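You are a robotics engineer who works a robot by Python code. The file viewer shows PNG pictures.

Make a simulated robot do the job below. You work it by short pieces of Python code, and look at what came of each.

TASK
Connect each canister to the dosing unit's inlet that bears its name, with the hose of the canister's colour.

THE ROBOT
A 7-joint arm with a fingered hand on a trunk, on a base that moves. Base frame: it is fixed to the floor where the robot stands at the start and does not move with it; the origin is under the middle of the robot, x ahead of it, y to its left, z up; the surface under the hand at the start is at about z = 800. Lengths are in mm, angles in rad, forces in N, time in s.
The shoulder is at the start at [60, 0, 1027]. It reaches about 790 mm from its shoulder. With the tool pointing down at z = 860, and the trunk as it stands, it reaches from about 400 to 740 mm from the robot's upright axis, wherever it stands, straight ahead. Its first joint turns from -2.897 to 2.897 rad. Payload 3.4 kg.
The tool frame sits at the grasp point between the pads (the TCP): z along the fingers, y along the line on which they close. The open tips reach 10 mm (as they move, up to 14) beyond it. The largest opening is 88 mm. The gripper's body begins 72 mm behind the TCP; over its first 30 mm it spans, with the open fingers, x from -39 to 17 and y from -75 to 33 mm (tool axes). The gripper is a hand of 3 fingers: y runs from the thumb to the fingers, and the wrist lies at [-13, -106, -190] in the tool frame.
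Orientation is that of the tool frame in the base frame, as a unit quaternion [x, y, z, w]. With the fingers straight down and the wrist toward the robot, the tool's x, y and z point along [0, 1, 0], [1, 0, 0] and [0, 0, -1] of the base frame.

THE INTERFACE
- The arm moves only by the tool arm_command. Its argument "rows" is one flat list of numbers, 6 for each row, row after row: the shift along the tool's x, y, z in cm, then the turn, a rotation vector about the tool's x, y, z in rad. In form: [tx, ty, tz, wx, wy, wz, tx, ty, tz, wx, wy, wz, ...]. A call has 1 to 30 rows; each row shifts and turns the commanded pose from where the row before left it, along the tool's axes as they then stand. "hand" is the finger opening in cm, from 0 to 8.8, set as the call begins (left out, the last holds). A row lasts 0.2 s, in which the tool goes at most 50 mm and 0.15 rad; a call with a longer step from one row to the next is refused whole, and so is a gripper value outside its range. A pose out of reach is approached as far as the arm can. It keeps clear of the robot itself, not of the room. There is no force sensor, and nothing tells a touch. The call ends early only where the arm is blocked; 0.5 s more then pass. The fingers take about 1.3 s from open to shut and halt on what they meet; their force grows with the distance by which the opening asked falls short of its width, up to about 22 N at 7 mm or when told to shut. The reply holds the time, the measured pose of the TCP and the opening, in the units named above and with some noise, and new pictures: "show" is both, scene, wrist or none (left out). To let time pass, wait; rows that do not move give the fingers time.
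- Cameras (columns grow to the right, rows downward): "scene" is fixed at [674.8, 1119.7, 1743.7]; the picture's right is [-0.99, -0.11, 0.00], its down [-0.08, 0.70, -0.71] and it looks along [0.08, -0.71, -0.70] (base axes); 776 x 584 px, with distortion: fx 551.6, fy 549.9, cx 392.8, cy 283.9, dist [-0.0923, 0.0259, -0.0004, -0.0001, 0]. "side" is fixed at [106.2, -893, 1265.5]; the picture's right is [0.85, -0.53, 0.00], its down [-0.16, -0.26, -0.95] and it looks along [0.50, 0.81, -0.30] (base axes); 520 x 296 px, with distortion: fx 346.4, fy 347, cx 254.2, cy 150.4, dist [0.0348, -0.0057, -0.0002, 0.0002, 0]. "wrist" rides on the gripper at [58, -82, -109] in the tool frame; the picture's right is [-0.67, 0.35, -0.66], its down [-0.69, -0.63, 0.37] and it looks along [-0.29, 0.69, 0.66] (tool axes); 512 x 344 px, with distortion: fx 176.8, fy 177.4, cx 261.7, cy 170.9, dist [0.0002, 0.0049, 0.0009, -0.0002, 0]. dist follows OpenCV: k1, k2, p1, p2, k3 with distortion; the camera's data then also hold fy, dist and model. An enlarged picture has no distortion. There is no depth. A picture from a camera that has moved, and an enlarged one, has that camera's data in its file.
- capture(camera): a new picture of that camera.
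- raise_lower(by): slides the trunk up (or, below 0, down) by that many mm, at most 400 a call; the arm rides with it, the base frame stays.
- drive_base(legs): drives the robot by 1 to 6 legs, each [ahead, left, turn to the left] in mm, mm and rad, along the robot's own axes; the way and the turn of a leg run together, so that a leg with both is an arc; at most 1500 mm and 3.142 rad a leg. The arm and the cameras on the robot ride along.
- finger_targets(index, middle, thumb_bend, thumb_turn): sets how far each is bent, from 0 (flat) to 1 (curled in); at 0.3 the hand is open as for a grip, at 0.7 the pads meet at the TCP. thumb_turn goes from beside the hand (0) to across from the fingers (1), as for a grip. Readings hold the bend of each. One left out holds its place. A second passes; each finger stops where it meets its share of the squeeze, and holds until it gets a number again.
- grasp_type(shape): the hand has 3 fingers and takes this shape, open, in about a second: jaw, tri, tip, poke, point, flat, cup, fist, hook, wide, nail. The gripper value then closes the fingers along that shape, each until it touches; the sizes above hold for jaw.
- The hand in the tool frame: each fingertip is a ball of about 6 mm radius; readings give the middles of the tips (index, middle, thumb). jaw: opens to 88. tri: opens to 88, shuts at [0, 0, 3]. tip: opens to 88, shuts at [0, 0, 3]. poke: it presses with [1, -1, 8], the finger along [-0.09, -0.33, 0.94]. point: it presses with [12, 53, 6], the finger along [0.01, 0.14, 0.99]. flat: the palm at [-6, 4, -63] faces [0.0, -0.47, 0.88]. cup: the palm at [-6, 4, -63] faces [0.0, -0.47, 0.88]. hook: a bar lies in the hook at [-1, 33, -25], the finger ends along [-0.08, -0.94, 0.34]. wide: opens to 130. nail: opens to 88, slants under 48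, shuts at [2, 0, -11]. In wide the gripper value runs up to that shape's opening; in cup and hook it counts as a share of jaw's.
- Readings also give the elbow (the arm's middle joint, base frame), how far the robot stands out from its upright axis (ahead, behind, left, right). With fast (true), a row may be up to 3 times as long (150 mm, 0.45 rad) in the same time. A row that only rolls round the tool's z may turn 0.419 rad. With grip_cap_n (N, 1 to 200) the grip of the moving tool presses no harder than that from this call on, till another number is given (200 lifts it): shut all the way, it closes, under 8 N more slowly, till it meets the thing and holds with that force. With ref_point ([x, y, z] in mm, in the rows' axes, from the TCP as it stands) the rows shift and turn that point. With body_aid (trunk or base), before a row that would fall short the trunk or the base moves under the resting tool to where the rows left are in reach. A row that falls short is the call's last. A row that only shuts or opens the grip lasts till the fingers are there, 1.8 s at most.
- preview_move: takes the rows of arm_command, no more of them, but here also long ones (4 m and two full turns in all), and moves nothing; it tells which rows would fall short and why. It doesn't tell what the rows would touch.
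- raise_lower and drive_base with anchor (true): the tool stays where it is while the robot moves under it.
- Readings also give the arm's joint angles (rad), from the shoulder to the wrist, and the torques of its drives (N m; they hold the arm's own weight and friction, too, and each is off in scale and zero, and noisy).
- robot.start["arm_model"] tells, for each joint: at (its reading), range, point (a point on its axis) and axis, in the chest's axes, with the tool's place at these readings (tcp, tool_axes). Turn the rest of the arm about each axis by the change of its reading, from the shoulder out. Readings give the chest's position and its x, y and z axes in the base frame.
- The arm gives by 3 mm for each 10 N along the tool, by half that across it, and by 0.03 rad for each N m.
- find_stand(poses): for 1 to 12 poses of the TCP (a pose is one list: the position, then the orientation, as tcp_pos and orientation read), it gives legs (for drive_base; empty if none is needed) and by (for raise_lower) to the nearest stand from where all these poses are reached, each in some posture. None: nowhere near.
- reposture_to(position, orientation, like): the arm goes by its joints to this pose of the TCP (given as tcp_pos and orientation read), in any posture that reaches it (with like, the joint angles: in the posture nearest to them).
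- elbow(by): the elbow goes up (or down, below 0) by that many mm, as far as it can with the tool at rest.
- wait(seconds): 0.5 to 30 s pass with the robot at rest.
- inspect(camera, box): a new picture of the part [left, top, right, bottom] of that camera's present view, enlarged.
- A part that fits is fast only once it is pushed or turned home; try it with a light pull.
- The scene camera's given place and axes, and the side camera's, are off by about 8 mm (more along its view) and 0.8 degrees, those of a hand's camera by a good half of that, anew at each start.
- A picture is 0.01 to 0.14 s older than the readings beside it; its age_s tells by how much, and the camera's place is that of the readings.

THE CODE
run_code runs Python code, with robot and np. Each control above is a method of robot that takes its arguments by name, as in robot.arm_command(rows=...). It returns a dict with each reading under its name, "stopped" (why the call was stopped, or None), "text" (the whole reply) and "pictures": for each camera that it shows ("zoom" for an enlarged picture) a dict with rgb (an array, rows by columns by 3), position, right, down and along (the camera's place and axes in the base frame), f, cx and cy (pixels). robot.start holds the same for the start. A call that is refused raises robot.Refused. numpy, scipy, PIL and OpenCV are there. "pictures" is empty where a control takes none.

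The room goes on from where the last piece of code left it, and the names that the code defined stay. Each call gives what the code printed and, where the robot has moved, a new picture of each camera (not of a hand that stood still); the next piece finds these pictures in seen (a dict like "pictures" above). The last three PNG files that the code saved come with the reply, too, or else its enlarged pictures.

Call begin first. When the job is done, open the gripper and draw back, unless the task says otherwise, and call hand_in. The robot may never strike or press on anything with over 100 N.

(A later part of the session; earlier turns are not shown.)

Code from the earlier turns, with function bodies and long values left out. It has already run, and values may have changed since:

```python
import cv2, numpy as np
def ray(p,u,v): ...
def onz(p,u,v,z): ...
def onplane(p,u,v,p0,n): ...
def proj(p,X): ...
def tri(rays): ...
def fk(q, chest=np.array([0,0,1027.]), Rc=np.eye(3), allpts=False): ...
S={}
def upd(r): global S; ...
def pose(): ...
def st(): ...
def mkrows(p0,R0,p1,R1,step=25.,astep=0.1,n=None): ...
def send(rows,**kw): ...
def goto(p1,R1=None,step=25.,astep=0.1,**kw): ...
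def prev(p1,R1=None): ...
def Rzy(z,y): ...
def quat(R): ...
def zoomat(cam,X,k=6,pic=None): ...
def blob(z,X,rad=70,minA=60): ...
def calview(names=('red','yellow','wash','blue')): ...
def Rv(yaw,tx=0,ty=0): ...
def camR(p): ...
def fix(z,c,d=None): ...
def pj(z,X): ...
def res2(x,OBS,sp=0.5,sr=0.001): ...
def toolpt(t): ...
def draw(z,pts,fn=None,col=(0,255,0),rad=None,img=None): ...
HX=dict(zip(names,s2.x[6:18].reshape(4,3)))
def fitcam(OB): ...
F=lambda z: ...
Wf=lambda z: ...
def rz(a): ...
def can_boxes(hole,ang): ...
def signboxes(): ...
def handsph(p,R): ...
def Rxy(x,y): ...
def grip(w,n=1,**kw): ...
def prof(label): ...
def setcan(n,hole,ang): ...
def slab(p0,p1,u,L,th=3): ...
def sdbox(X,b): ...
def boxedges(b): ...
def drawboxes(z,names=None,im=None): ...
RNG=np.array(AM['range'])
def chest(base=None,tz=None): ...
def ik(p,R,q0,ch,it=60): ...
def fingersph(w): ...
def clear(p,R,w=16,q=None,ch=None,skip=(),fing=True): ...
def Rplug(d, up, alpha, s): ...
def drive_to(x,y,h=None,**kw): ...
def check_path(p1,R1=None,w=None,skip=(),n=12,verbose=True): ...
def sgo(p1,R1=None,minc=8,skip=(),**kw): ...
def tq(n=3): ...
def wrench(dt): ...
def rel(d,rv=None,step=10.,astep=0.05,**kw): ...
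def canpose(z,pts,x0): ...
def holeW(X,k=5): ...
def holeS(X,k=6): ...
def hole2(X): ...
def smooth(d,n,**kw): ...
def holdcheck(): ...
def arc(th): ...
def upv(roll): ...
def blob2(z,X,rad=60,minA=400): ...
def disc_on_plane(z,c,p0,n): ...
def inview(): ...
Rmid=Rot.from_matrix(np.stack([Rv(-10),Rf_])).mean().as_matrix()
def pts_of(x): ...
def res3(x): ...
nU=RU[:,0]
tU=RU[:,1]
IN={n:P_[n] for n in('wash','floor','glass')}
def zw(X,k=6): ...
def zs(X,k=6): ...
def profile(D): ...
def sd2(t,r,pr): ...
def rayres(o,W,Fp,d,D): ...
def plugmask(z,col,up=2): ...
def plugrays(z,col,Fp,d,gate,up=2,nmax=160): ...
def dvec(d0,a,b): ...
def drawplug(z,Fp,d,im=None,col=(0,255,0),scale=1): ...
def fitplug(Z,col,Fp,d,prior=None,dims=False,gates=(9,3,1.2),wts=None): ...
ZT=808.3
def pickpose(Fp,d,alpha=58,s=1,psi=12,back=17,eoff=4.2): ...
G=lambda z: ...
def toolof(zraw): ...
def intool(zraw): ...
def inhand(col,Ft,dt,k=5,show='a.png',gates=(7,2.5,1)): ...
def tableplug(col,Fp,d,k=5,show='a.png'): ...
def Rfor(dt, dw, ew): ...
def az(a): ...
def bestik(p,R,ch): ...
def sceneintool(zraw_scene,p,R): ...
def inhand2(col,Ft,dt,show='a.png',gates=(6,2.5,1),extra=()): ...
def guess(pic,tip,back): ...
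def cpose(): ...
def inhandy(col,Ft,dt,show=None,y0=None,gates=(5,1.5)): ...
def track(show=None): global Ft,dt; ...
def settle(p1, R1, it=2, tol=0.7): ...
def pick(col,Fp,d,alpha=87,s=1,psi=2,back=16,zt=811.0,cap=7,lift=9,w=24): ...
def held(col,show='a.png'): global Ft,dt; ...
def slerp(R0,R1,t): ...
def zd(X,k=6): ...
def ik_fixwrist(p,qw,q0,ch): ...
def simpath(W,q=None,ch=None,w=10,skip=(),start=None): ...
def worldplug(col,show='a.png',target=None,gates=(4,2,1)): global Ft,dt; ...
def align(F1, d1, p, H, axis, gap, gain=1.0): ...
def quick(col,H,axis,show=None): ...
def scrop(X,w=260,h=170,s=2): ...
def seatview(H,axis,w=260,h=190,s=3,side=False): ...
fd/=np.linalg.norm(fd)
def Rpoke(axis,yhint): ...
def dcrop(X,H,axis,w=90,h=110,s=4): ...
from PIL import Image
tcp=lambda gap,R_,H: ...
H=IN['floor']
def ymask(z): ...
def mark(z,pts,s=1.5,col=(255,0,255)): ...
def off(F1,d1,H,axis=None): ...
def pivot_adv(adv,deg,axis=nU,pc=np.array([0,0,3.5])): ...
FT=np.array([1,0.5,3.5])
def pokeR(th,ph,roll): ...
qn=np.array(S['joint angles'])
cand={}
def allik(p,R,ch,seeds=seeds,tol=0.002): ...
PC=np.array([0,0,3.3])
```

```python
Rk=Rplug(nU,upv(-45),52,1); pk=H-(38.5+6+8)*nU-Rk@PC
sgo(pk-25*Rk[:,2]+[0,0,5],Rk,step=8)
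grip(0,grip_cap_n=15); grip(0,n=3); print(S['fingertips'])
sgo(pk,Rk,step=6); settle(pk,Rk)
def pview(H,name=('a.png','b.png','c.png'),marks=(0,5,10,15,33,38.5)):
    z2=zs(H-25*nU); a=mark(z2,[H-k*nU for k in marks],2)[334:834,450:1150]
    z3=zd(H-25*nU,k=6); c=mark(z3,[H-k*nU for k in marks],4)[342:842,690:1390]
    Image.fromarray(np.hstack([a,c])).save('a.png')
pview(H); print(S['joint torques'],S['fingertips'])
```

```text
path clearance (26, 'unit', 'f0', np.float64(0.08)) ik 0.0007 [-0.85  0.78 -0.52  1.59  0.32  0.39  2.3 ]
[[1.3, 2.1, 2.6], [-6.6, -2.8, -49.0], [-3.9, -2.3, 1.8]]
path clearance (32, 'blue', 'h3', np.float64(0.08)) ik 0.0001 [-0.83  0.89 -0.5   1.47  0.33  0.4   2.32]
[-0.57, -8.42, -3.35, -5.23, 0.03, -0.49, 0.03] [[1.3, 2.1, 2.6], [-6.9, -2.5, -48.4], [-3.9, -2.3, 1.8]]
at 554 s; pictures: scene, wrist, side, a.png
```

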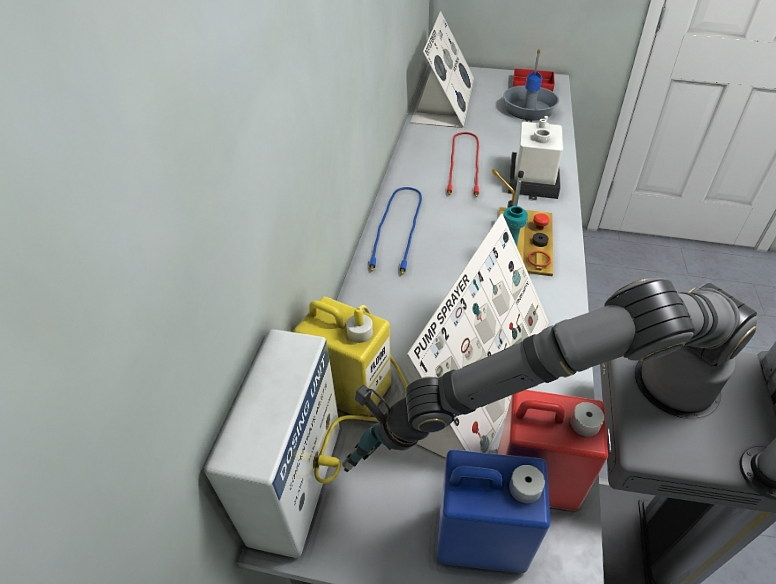

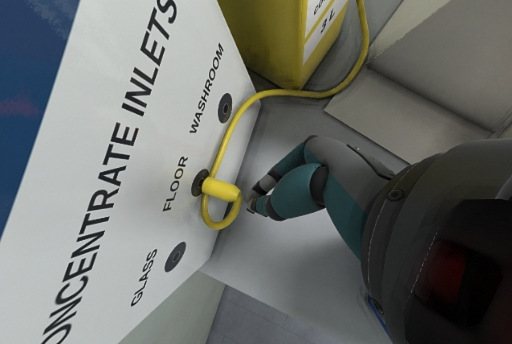

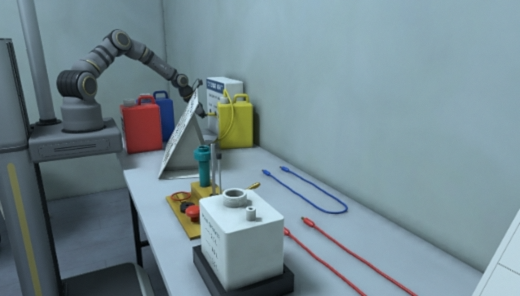

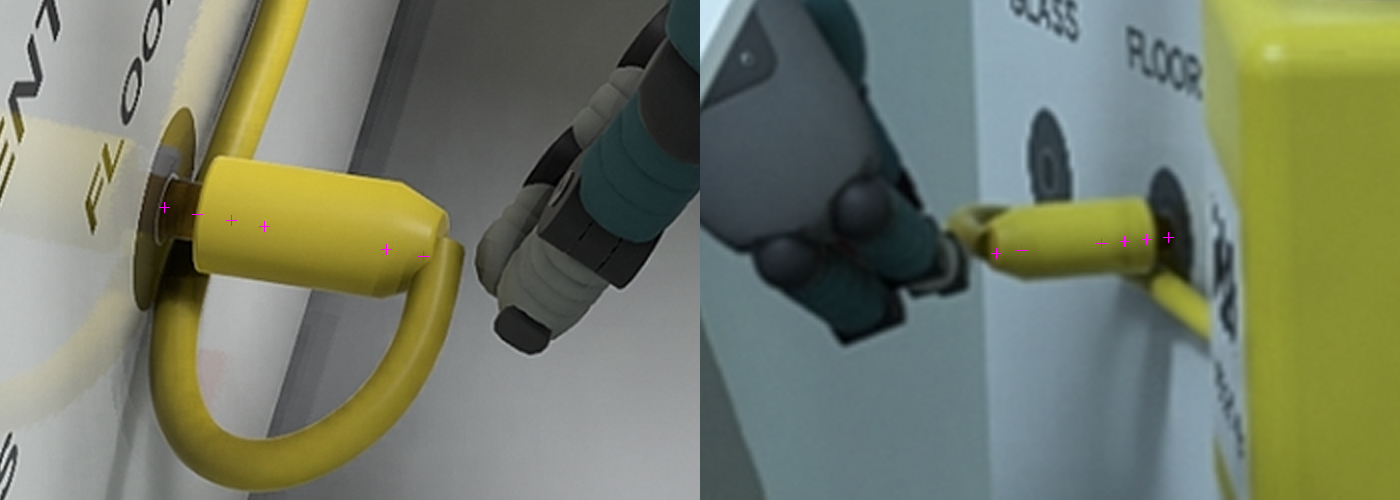

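```python
z1=zw(H-25*nU,k=5); z2=zs(H-25*nU)
F0,d0=H-6.5*nU,nU.copy()
F1,d1,i1=fitplug([z1,z2],'yellow',F0,d0,gates=(9,3,1.2),prior=lambda F_,d_:list(((F_-d_*((F_-H)@nU)/(d_@nU))-H)*3))
print(F1-H,d1,i1); B=F1-32.7*d1; print('back',(B-H)@nU,(B-H)@tU,(B-H)[2])
a=drawplug(z1,F1,d1,scale=1.5); b=drawplug(z2,F1,d1,scale=2)[334:850,450:1150]
p,R=cpose(); tips=[p+R@np.array(t) for t in S['fingertips']]
for t in (tips[0],tips[2]):
    u,v=(proj(z1,t)[0]+.5)*1.5-.5; cv2.drawMarker(a,(int(u),int(v)),(255,0,255),cv2.MARKER_CROSS,12,1)
    u,v=(proj(z2,t)[0]+.5)*2-.5; cv2.drawMarker(b,(int(u)-450,int(v)-334),(255,0,255),cv2.MARKER_CROSS,12,1)
    print('tip',(t-H)@nU,(t-H)@tU,(t-H)[2])
Image.fromarray(np.hstack([a[:516],b])).save('a.png')
```

```text
[-2.542 -0.128 -0.146] [0.998 0.003 0.067] {'n': [118, 96], 'med': [0.4, 0.23]}
back -35.01004572956242 -3.3335597938408865 -2.3469008975358747
tip -51.276753388045194 -5.078938040525832 0.07378127122274236
tip -55.8612912586212 -0.1497738908424183 1.3866630078783828
at 554 s; pictures: a.png
```

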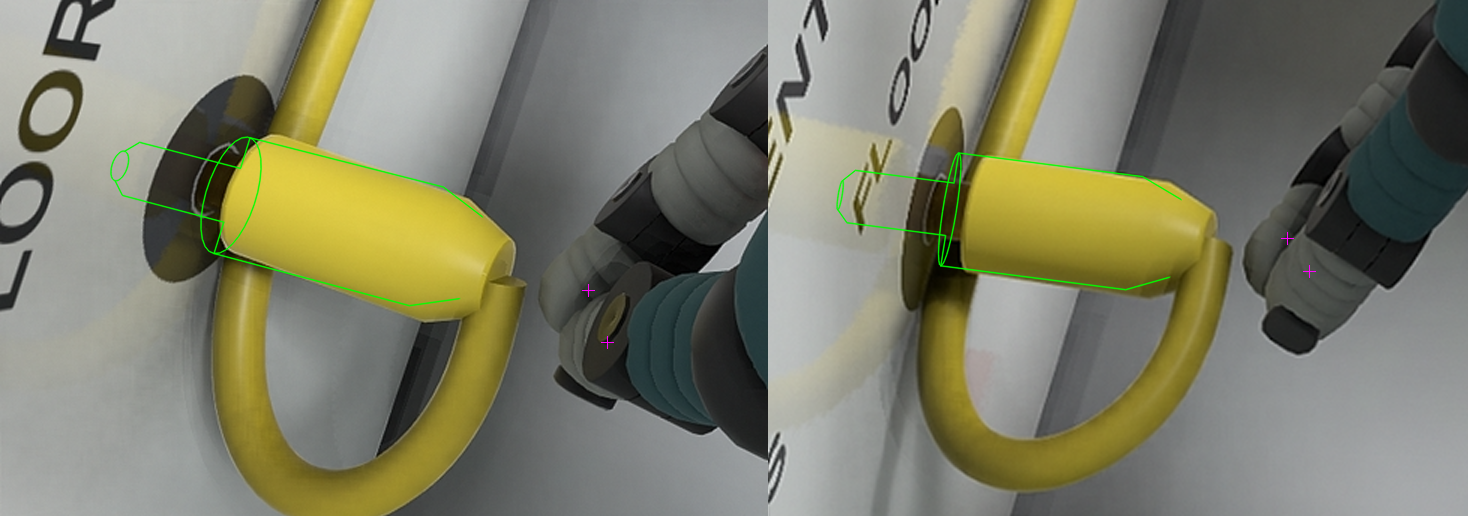

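```python
def t2(z1,uv1,s1,z2,uv2,s2,o2=(0,0)):
    X,rr=tri([ray(z1,(uv1[0]+.5)/s1-.5,(uv1[1]+.5)/s1-.5),ray(z2,(uv2[0]+o2[0]+.5)/s2-.5,(uv2[1]+o2[1]+.5)/s2-.5)]); return X,rr
loc=lambda X,H=H:np.round([(X-H)@nU,(X-H)@tU,(X-H)[2]],1)
for nm,a_,b_ in (('back',(496,276),(437,239)),('face',(251,197),(207,215)),('hole',(220,179),(168,209))):
    X,rr=t2(z1,a_,1.5,z2,b_,2,(450,334)); print(nm,loc(X),rr)
```

```text
back [-39.7  -2.7   0.3] [0.08971802051456867, 0.08971802051462803]
face [-5.7 -0.7 -0.6] [0.6749434260356462, 0.6749434260355893]
hole [ 0.3 -1.2 -2.1] [0.45816352237775343, 0.4581635223778445]
at 554 s; pictures: none, as the robot has not moved
```

```python
rel(2.3*tU+[0,0,-0.5],step=2)
def pstep(adv,H,extra=np.zeros(3),axis=nU):
    rel(adv*axis+extra,step=2.5); p,R=cpose(); t=p+R@np.array(S['fingertips'][0])
    print('index',loc(t,H),S['fingertips'][0],S['fingertips'][2],'tq',S['joint torques'])
    z2=zs(H-25*nU); return mark(z2,[H],1.2)[230:470,300:680]
ims=[]
for i in range(4): ims.append(pstep(2.5,H))
Image.fromarray(np.vstack([np.hstack(ims[:2]),np.hstack(ims[2:])])).resize((1520,960),Image.LANCZOS).save('a.png')
```

```text
index [-49.7  -2.4  -1.5] [1.3, 2.1, 2.6] [-3.1, -2.3, 1.0] tq [1.06, -7.87, -3.69, -5.95, 0.0, -0.72, -0.01]
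index [-46.8  -0.8  -1.2] [2.2, 1.2, 3.2] [-3.1, -2.3, 1.0] tq [1.26, -8.21, -4.07, -6.63, 0.0, -0.96, 0.06]
index [-46.2  -0.8   1.2] [1.9, 0.6, 2.0] [-4.8, -2.5, 1.2] tq [2.52, -8.54, -5.27, -7.89, -0.04, -1.68, 0.08]
index [-44.3   0.2  -0.6] [1.9, 0.6, 2.0] [-4.8, -2.5, 1.2] tq [3.12, -8.83, -6.12, -8.53, -0.05, -2.07, 0.17]
at 557 s; pictures: scene, wrist, side, a.png
```

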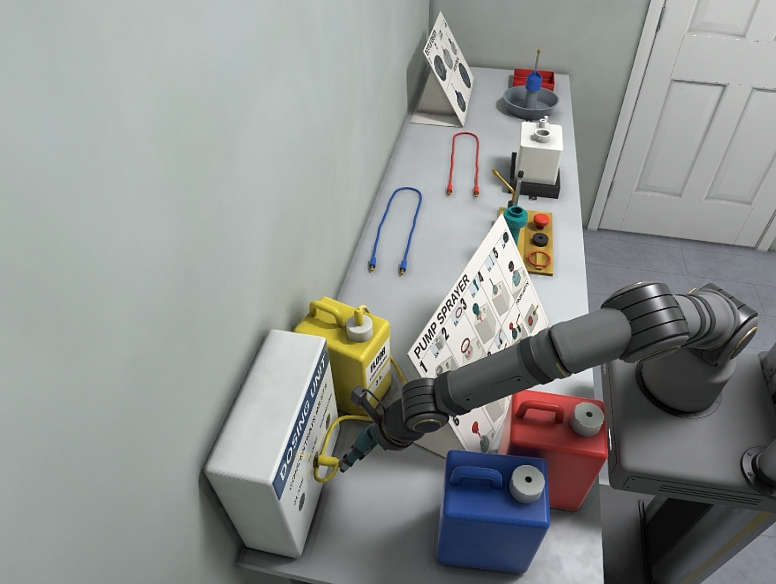

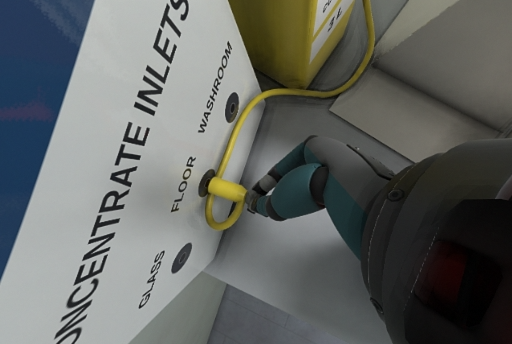

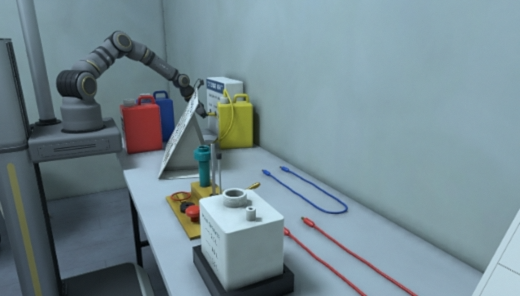

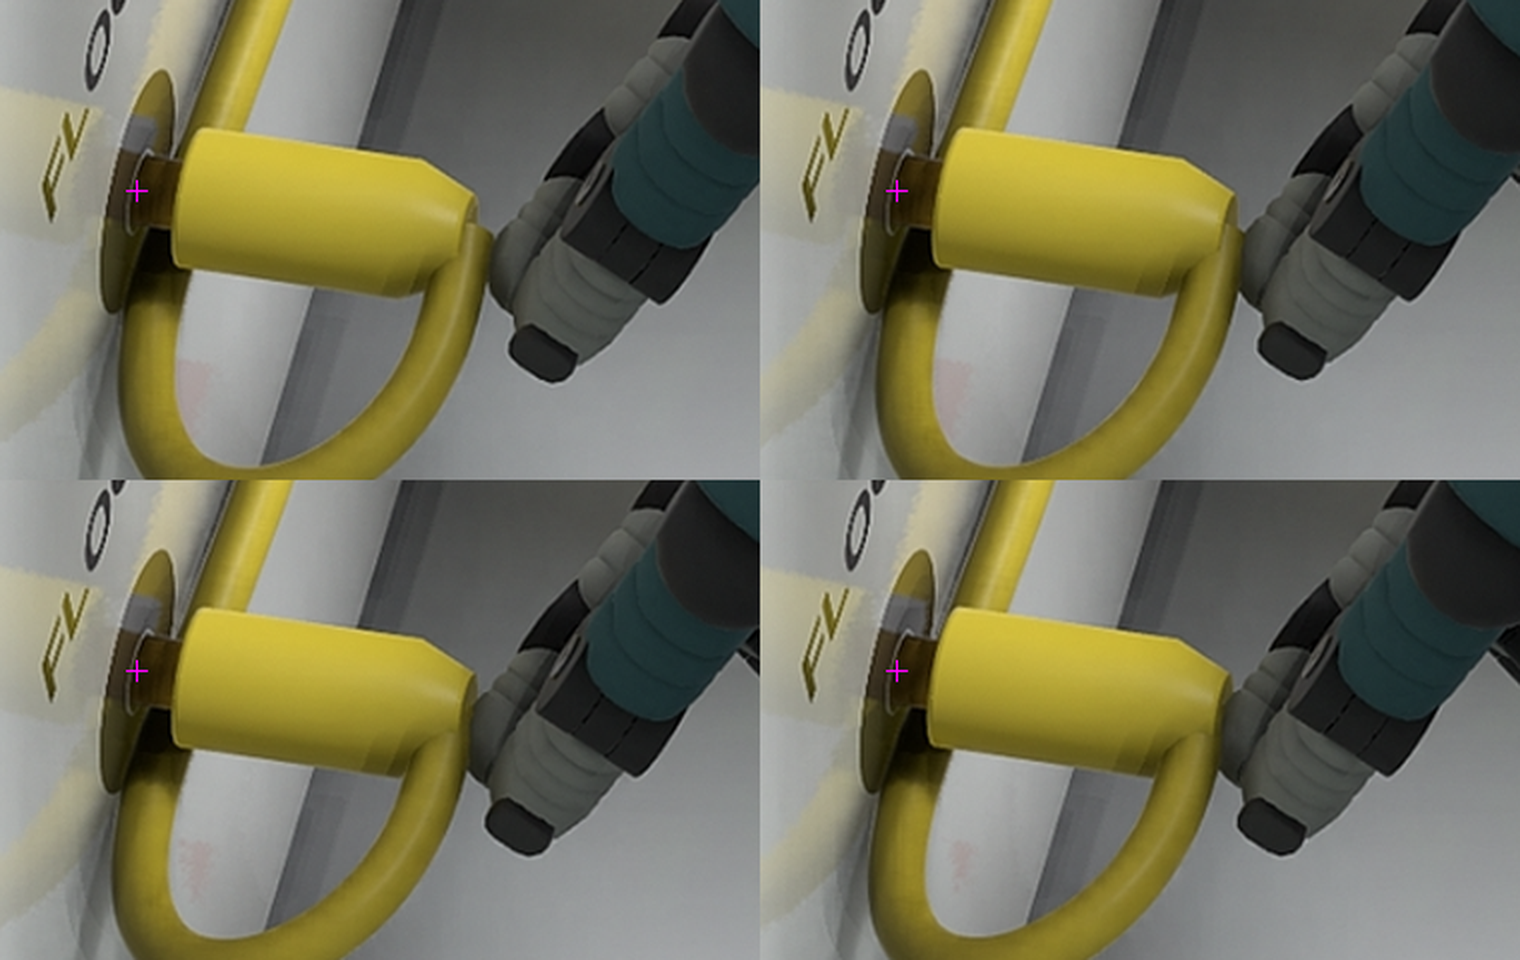

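```python
ims=[]
ims.append(pstep(2.0,H,extra=-1.5*tU))
for i in range(3): ims.append(pstep(2.5,H))
Image.fromarray(np.vstack([np.hstack(ims[:2]),np.hstack(ims[2:])])).resize((1520,960),Image.LANCZOS).save('a.png')
```

```text
index [-42.9  -2.3   0.6] [1.9, 0.6, 2.0] [-4.8, -2.5, 1.2] tq [4.24, -9.06, -7.1, -9.21, -0.1, -2.57, 0.21]
index [-43.1   0.5   0.7] [1.6, -1.9, 2.3] [-5.7, 1.9, -0.6] tq [5.51, -10.96, -9.46, -12.82, -0.1, -4.3, 0.41]
index [-43.   -0.3   2.3] [3.1, -4.1, -0.4] [-6.3, 3.7, -1.0] tq [6.83, -12.49, -11.75, -15.44, -0.16, -5.73, 0.58]
index [-42.9  -0.6   2.1] [3.1, -4.1, -0.4] [-5.7, 3.6, -0.7] tq [8.34, -12.52, -12.83, -15.98, -0.14, -6.3, 0.7]
at 560 s; pictures: scene, wrist, side, a.png
```

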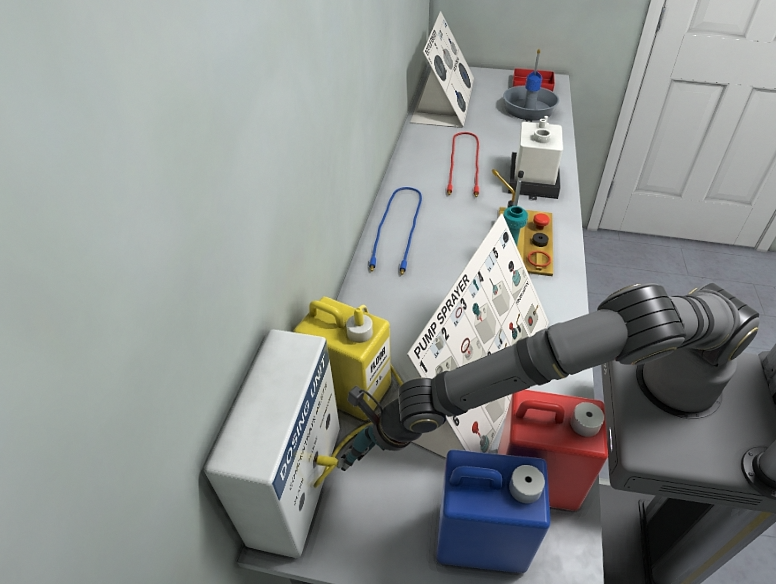

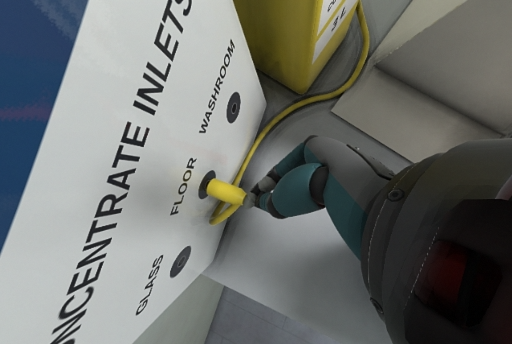

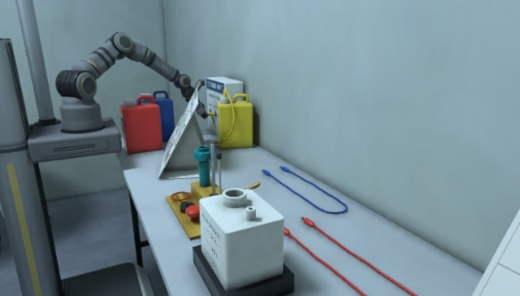

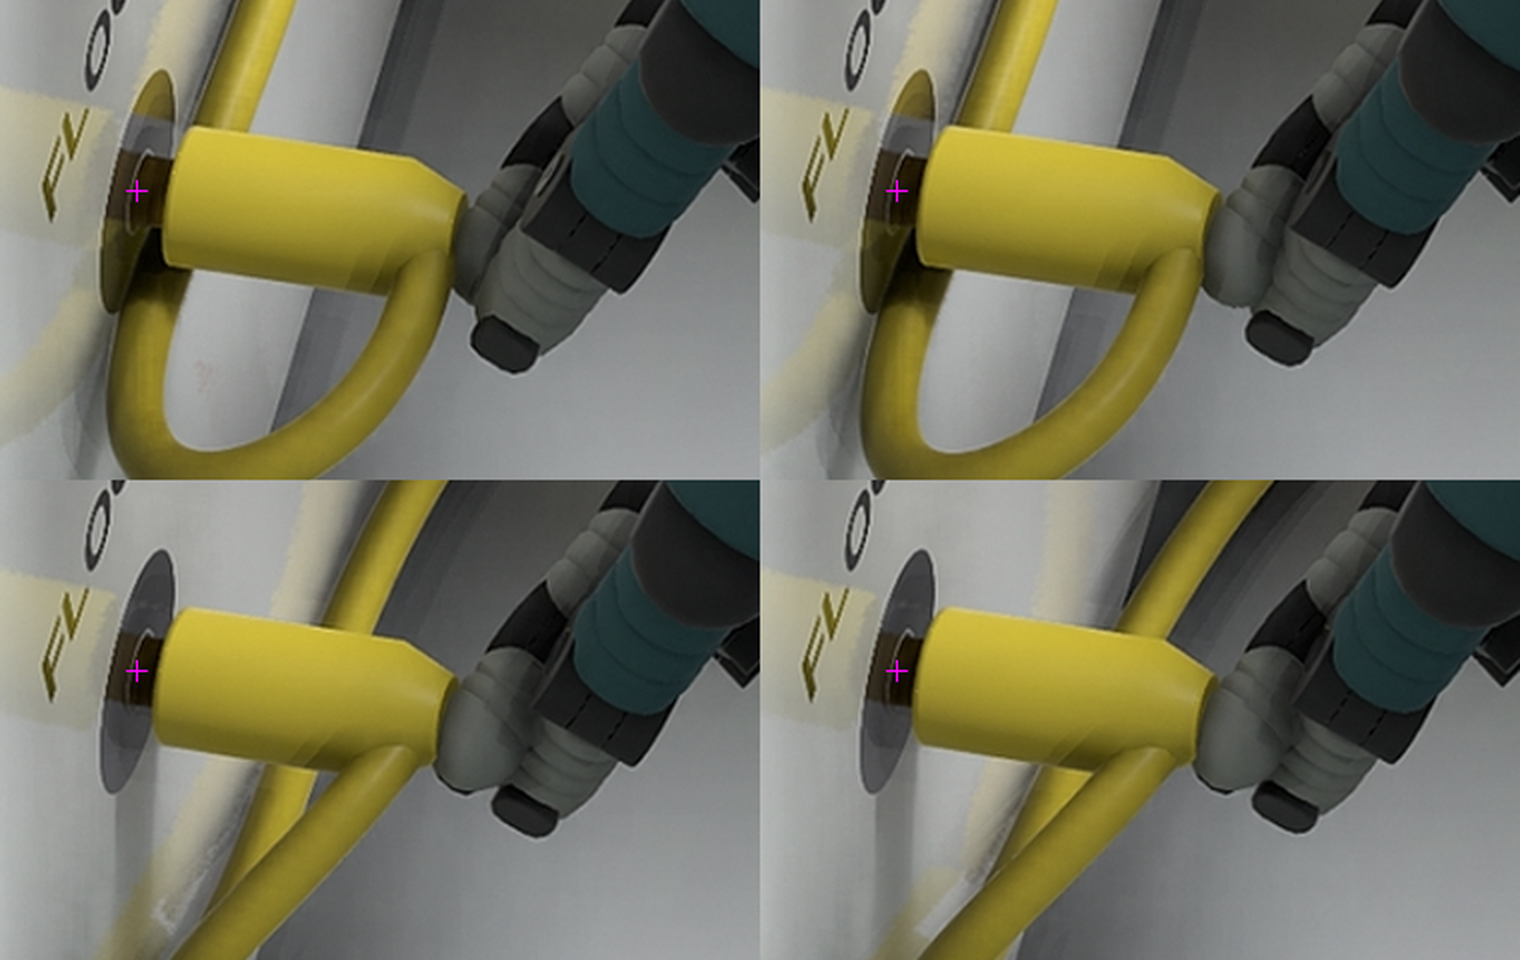

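```python
def force(t1,t0):
    q=np.array(S['joint angles']); pp,RR,P,A=fk(q,*chest(),allpts=True); J=np.cross(A,pp-P)/1000
    f=np.linalg.lstsq(J,np.array(t1)-np.array(t0),rcond=None); return f[0],np.array(t1)-np.array(t0)-J@f[0]
t0=[1.06,-7.87,-3.69,-5.95,0.0,-0.72,-0.01]
for t1 in ([3.12,-8.83,-6.12,-8.53,-0.05,-2.07,0.17],[5.51,-10.96,-9.46,-12.82,-0.1,-4.3,0.41],[6.83,-12.49,-11.75,-15.44,-0.16,-5.73,0.58],S['joint torques']):
    f,res=force(t1,t0); print(np.round([f@nU,f@tU,f[2]],1),np.round(res,2))
p,R=cpose(); p2,R2=pose(); print(p2-p)
z1=zw(H-25*nU,k=5); Image.fromarray(mark(z1,[H-k*nU for k in (0,5,10,33,36)],2)).save('b.png'); pview(H)
```

```text
[10.6  0.7 -1. ] [-0.1   0.11 -0.18 -0.2   0.01  0.32  0.01]
[25.8  2.5 -1.3] [-0.31  0.27 -0.49 -0.43 -0.02  0.68  0.01]
[34.5  3.4 -0.8] [-0.6   0.41 -0.83 -0.52 -0.05  0.82  0.03]
[39.   2.8 -1.9] [-0.47  0.36 -0.69 -0.51  0.05  0.83  0.06]
[-0.291  0.433 -0.443]
at 560 s; pictures: b.png, a.png
```

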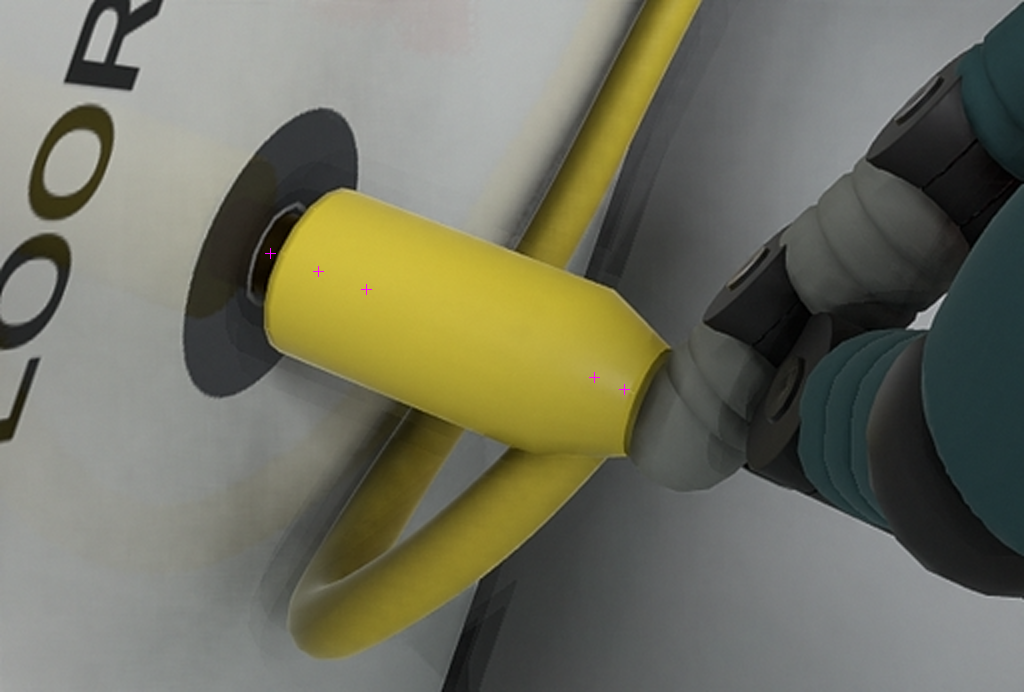

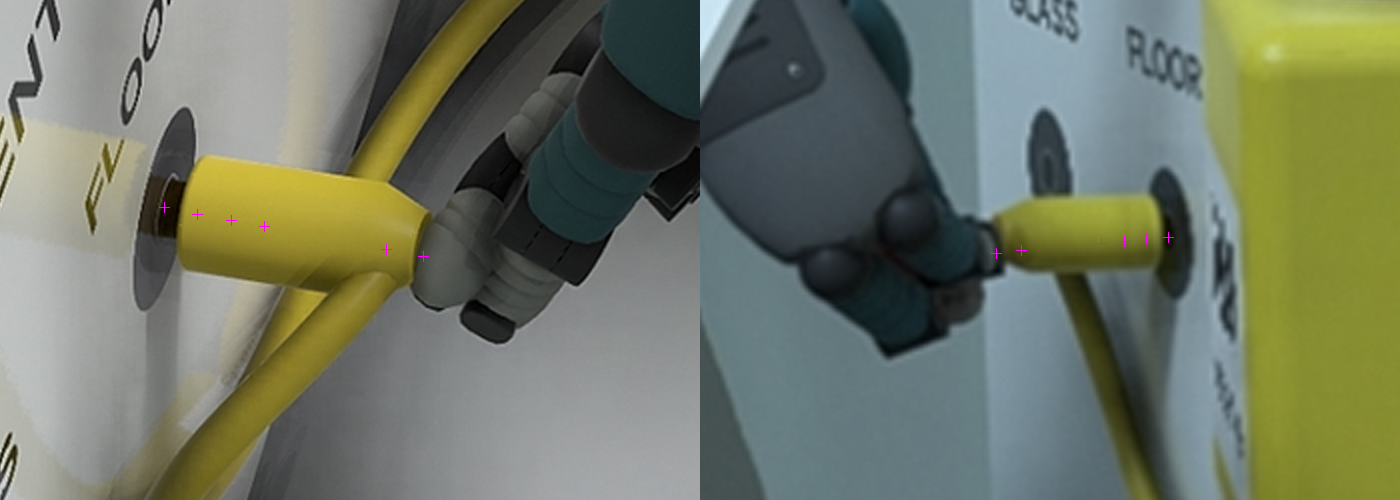

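```python
def pstep(adv,H,extra=np.zeros(3),axis=nU):
    rel(adv*axis+extra,step=2.5); p,R=cpose(); t=p+R@np.array(S['fingertips'][0]); f,_=force(S['joint torques'],t0)
    print('index',loc(t,H),S['fingertips'][0],S['fingertips'][2],'force',np.round([f@nU,f@tU,f[2]],1))
    z2=zs(H-25*nU); return mark(z2,[H],1.2)[230:470,300:680]
ims=[]
ims.append(pstep(-0.5,H,extra=-1.2*tU))
ims.append(pstep(0,H,extra=np.array([0,0,-1.5])))
ims.append(pstep(0,H,extra=np.array([0,0,-1.0])-0.5*tU))
ims.append(pstep(0,H,extra=np.array([0,0,0.5])+1.0*tU))
Image.fromarray(np.vstack([np.hstack(ims[:2]),np.hstack(ims[2:])])).resize((1520,960),Image.LANCZOS).save('a.png')
```

```text
index [-42.8  -1.7   1.8] [3.1, -4.1, -0.4] [-4.7, 4.9, -1.1] force [37.8  0.4  0.5]
index [-39.2  -0.2   0.9] [3.1, -4.9, 0.1] [-4.6, 4.5, -1.1] force [30.7  0.3 -0.1]
index [-38.7  -0.4   0.9] [3.1, -4.9, 0.1] [-4.6, 4.5, -1.1] force [26.  -0.6  1.5]
index [-38.6  -0.5   1. ] [3.1, -4.9, 0.1] [-4.6, 4.5, -1.1] force [25.7 -0.5  1.3]
at 562 s; pictures: scene, wrist, side, a.png
```

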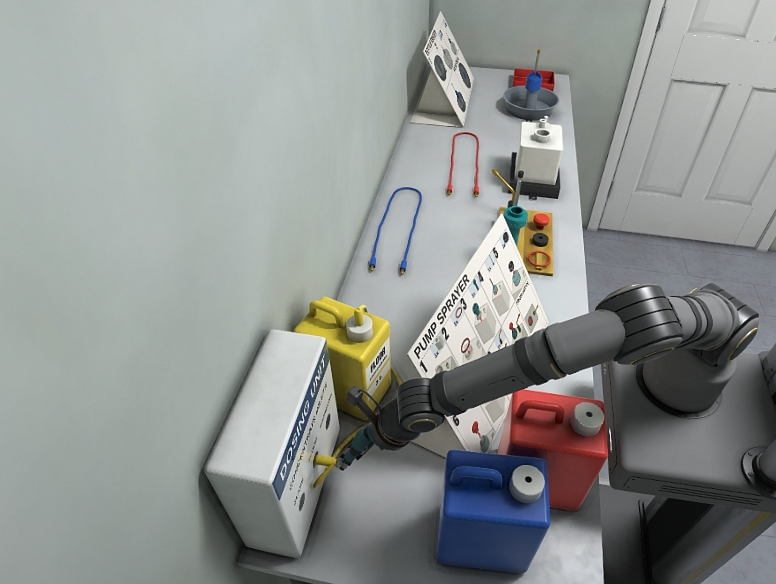

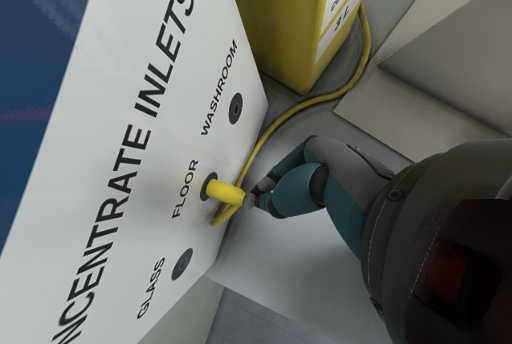

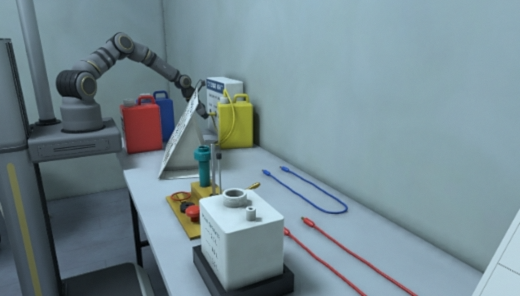

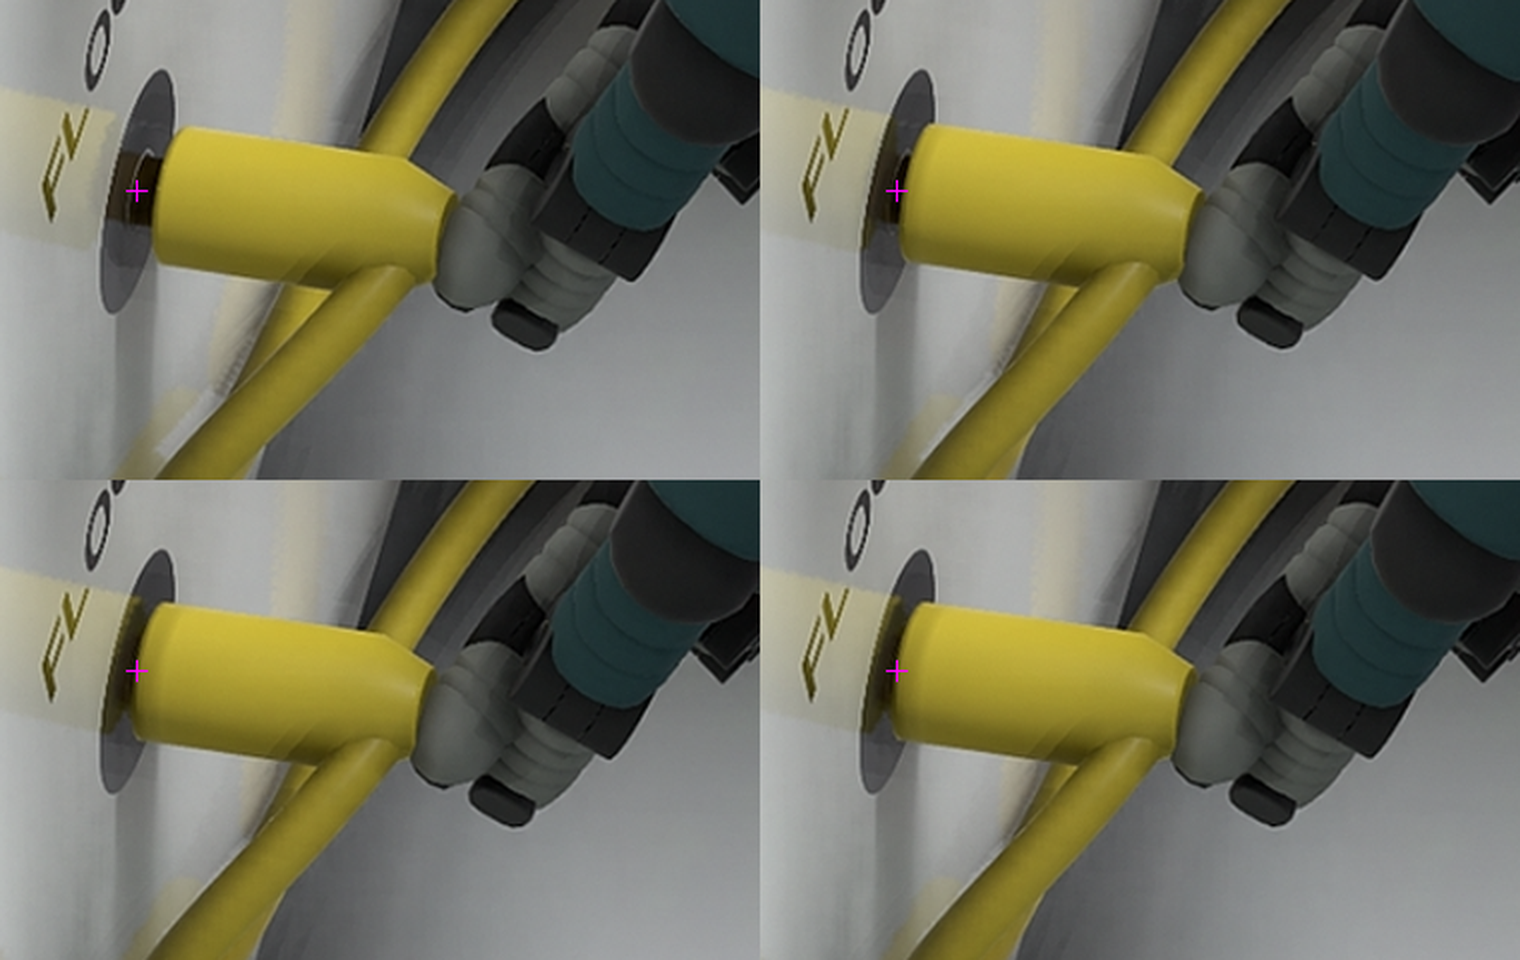

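```python
ims=[]
ims.append(pstep(2.0,H))
ims.append(pstep(1.0,H,extra=np.array([0,0,-1.0])))
ims.append(pstep(0,H,extra=np.array([0,0,-0.7])+0.8*tU))
ims.append(pstep(0,H,extra=np.array([0,0,1.2])-1.2*tU))
Image.fromarray(np.vstack([np.hstack(ims[:2]),np.hstack(ims[2:])])).resize((1520,960),Image.LANCZOS).save('a.png')
z1=zw(H-10*nU,k=6); Image.fromarray(mark(z1,[H-k*nU for k in (0,32.7)],2)).save('b.png')
```

```text
index [-40.5  -0.2   2.2] [3.1, -4.9, 0.1] [-4.6, 4.5, -1.1] force [33.8  0.9 -0.2]
index [-37.1  -0.2   1.7] [3.1, -4.9, 0.1] [-4.6, 4.5, -1.1] force [30.   1.1 -0.9]
index [-37.8   1.3   1.2] [3.0, -5.5, -0.2] [-4.6, 4.5, -1.1] force [33.2  2.7 -1.8]
index [-37.8   1.4   1.3] [3.0, -5.5, -0.2] [-4.6, 4.5, -1.1] force [29.7  0.7  0.9]
at 564 s; pictures: scene, wrist, side, a.png, b.png
```

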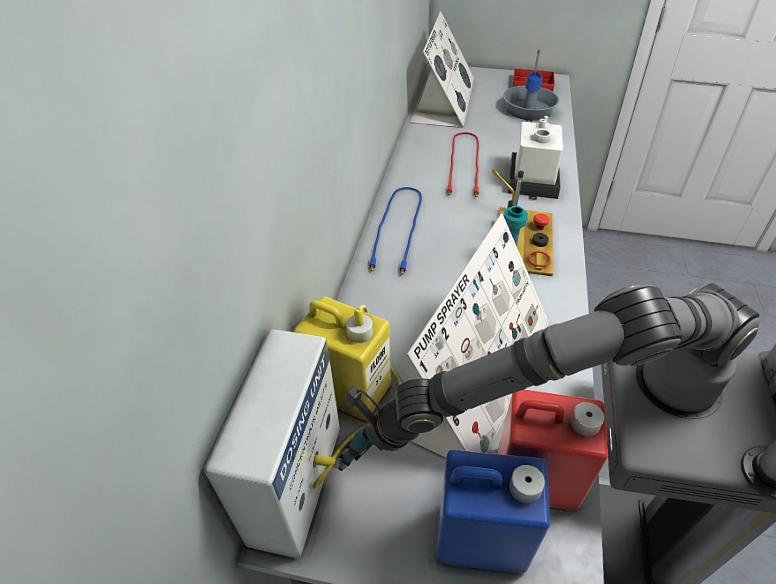

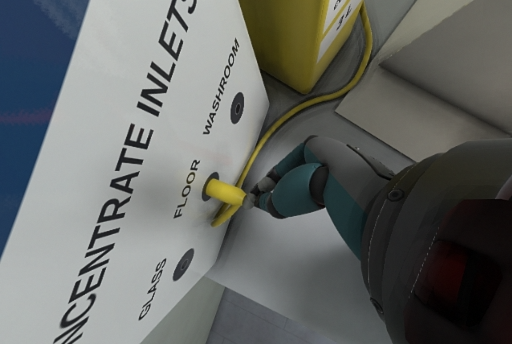

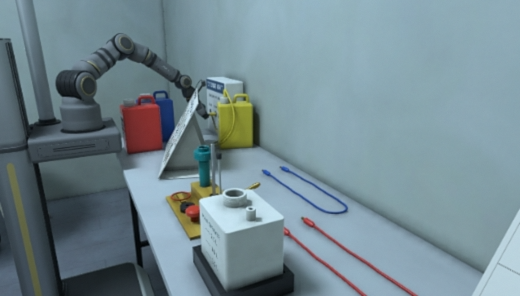

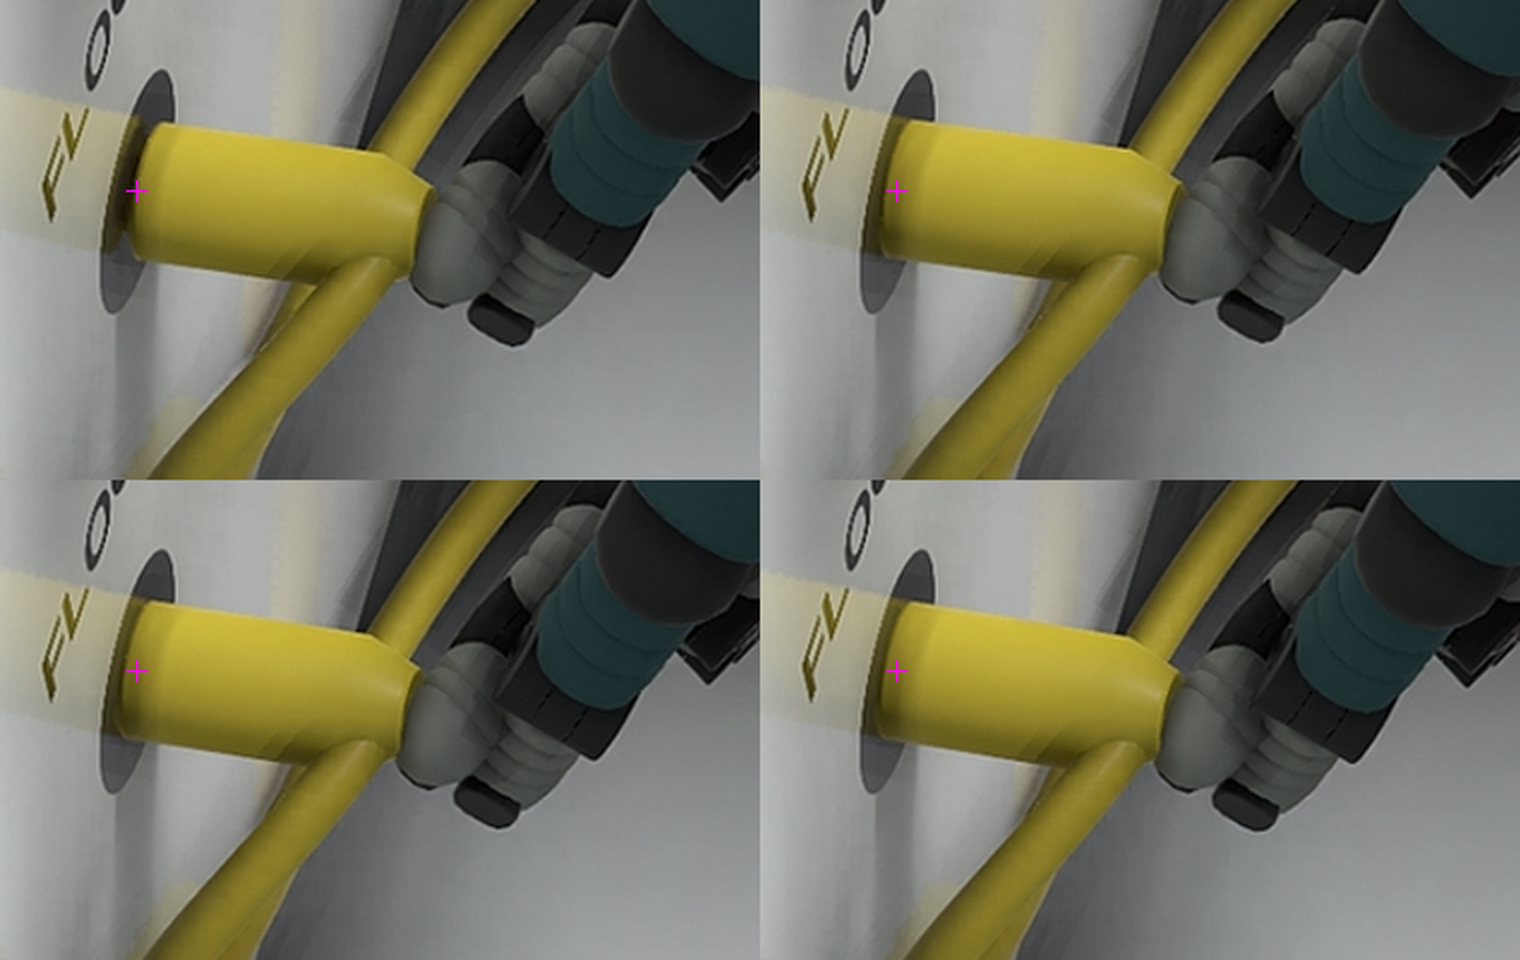

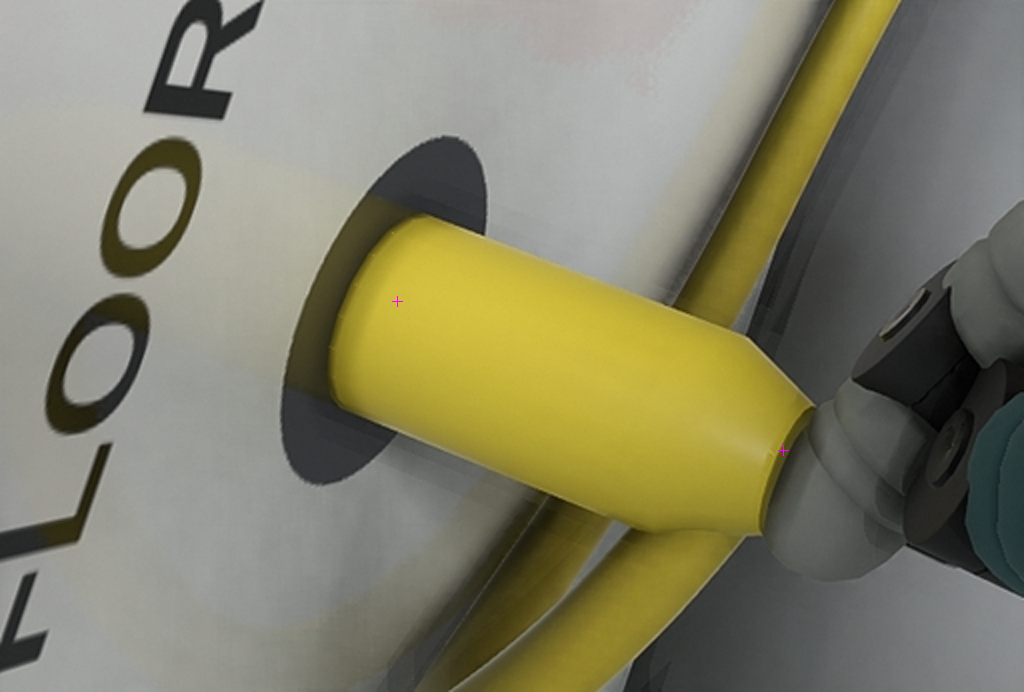

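```python
rel(-14*nU,step=4); p,R=pose(); rel(-25*R[:,2]+[0,0,20],step=10)
z2=zs(H-25*nU); a=mark(z2,[H],2)[334:834,450:1150]
z2=zs(HX['yellow']); b=mark(z2,[HX['yellow']],2)[334:834,450:1150]
Image.fromarray(np.hstack([a,b])).save('a.png')
sgo(np.array([775,690,1110.]),Rmid,step=20,astep=0.08); grip(26,n=3); st()
```

```text
path clearance (41, 'sign', 'h1', np.float64(0.25)) ik 0.0 [-0.84  0.55 -0.52  1.24 -0.1   0.97  1.49]
t 570.7 p [ 776.5  688.7 1110.6] x [0.79  0.499 0.357] y [ 0.587 -0.783 -0.204] z [ 0.177  0.371 -0.912] w 26.2 
  q [-0.833, 0.562, -0.513, 1.225, -0.093, 0.979, 1.48] base [177.0, 509.8, -0.092] trunk [-584.0, 6.0] elbow [371.5, 604.9, 1316.0]
at 571 s; pictures: scene, wrist, side, a.png
```

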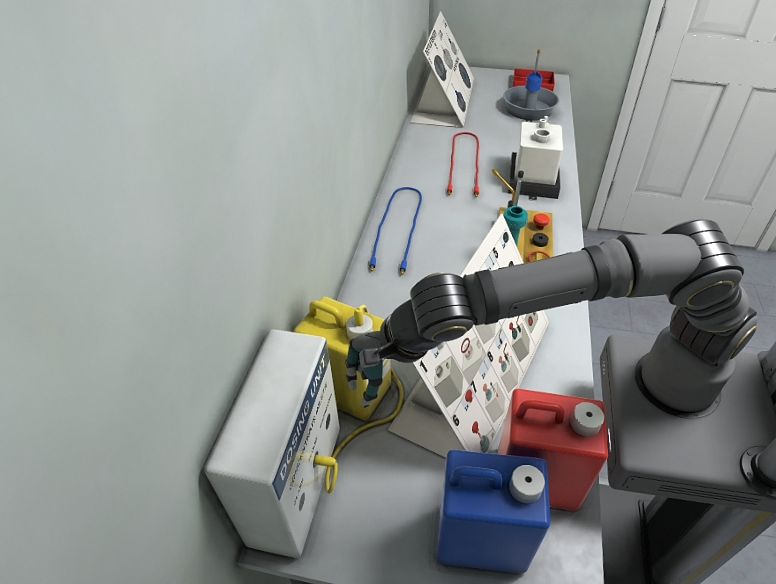

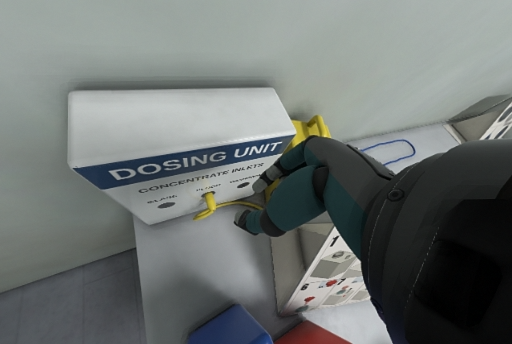

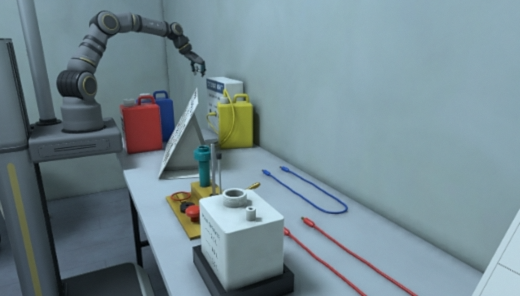

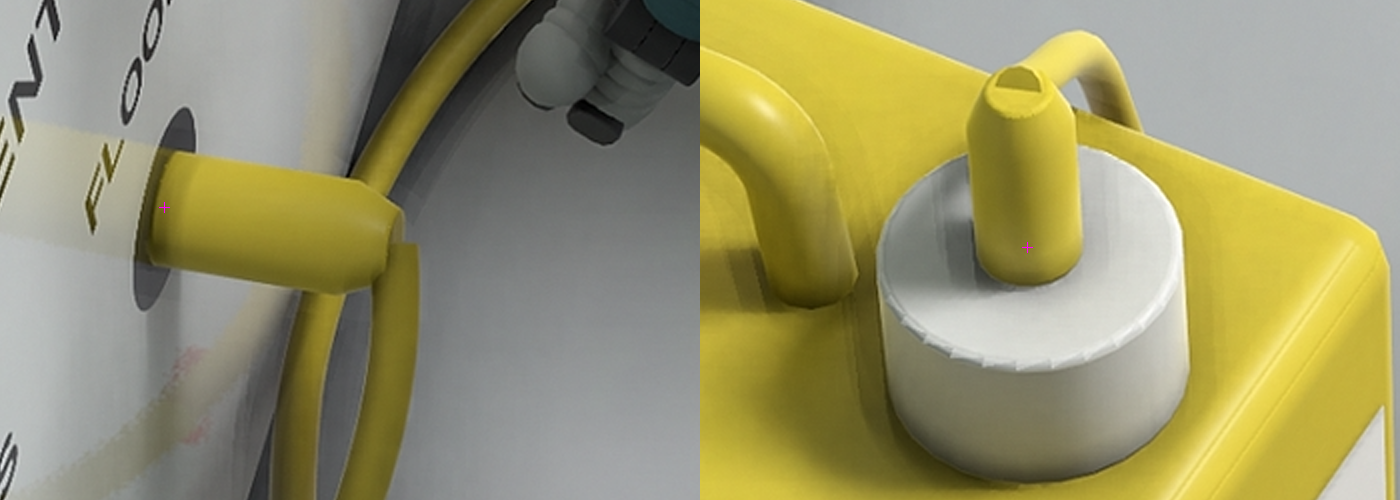

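```python
drive_to(172,-100,-0.088); st()
FB=np.array([768.7,102.9,ZT]); dB=az(85)
pp,Rp=pickpose(FB,dB,alpha=55,s=1,psi=0,eoff=2.2,back=15)
Wp=[(pp+[0,-20,150],Rp),(pp+[0,0,25],Rp),(pp,Rp)]
q=simpath(Wp,w=26)
```

```text
base [177.0, -104.8, -0.088] tcp [772.2, 73.2, 1111.8]
t 574.2 p [ 772.2   73.2 1111.8] x [0.789 0.5   0.357] y [ 0.589 -0.781 -0.206] z [ 0.176  0.373 -0.911] w 26.2 
  q [-0.831, 0.562, -0.513, 1.225, -0.093, 0.979, 1.478] base [177.0, -104.8, -0.088] trunk [-584.0, 6.0] elbow [366.7, -10.7, 1318.3]
[767.  68. 960.] [0.29 0.73 0.67 1.75 0.1  0.01 0.18] elbow [ 424. -160. 1287.] (89, 'wall', 'f7') 0.0
[767.  88. 836.] [ 0.19  1.1   0.61  1.63  0.01 -0.21  0.11] elbow [ 476. -157. 1204.] (22, 'table', 'f1') 0.0
[767.  88. 810.] [ 0.19  1.18  0.61  1.58 -0.03 -0.23  0.1 ] elbow [ 483. -159. 1183.] (-3, 'table', 'f1') 0.0
at 574 s; pictures: scene, wrist, side
```

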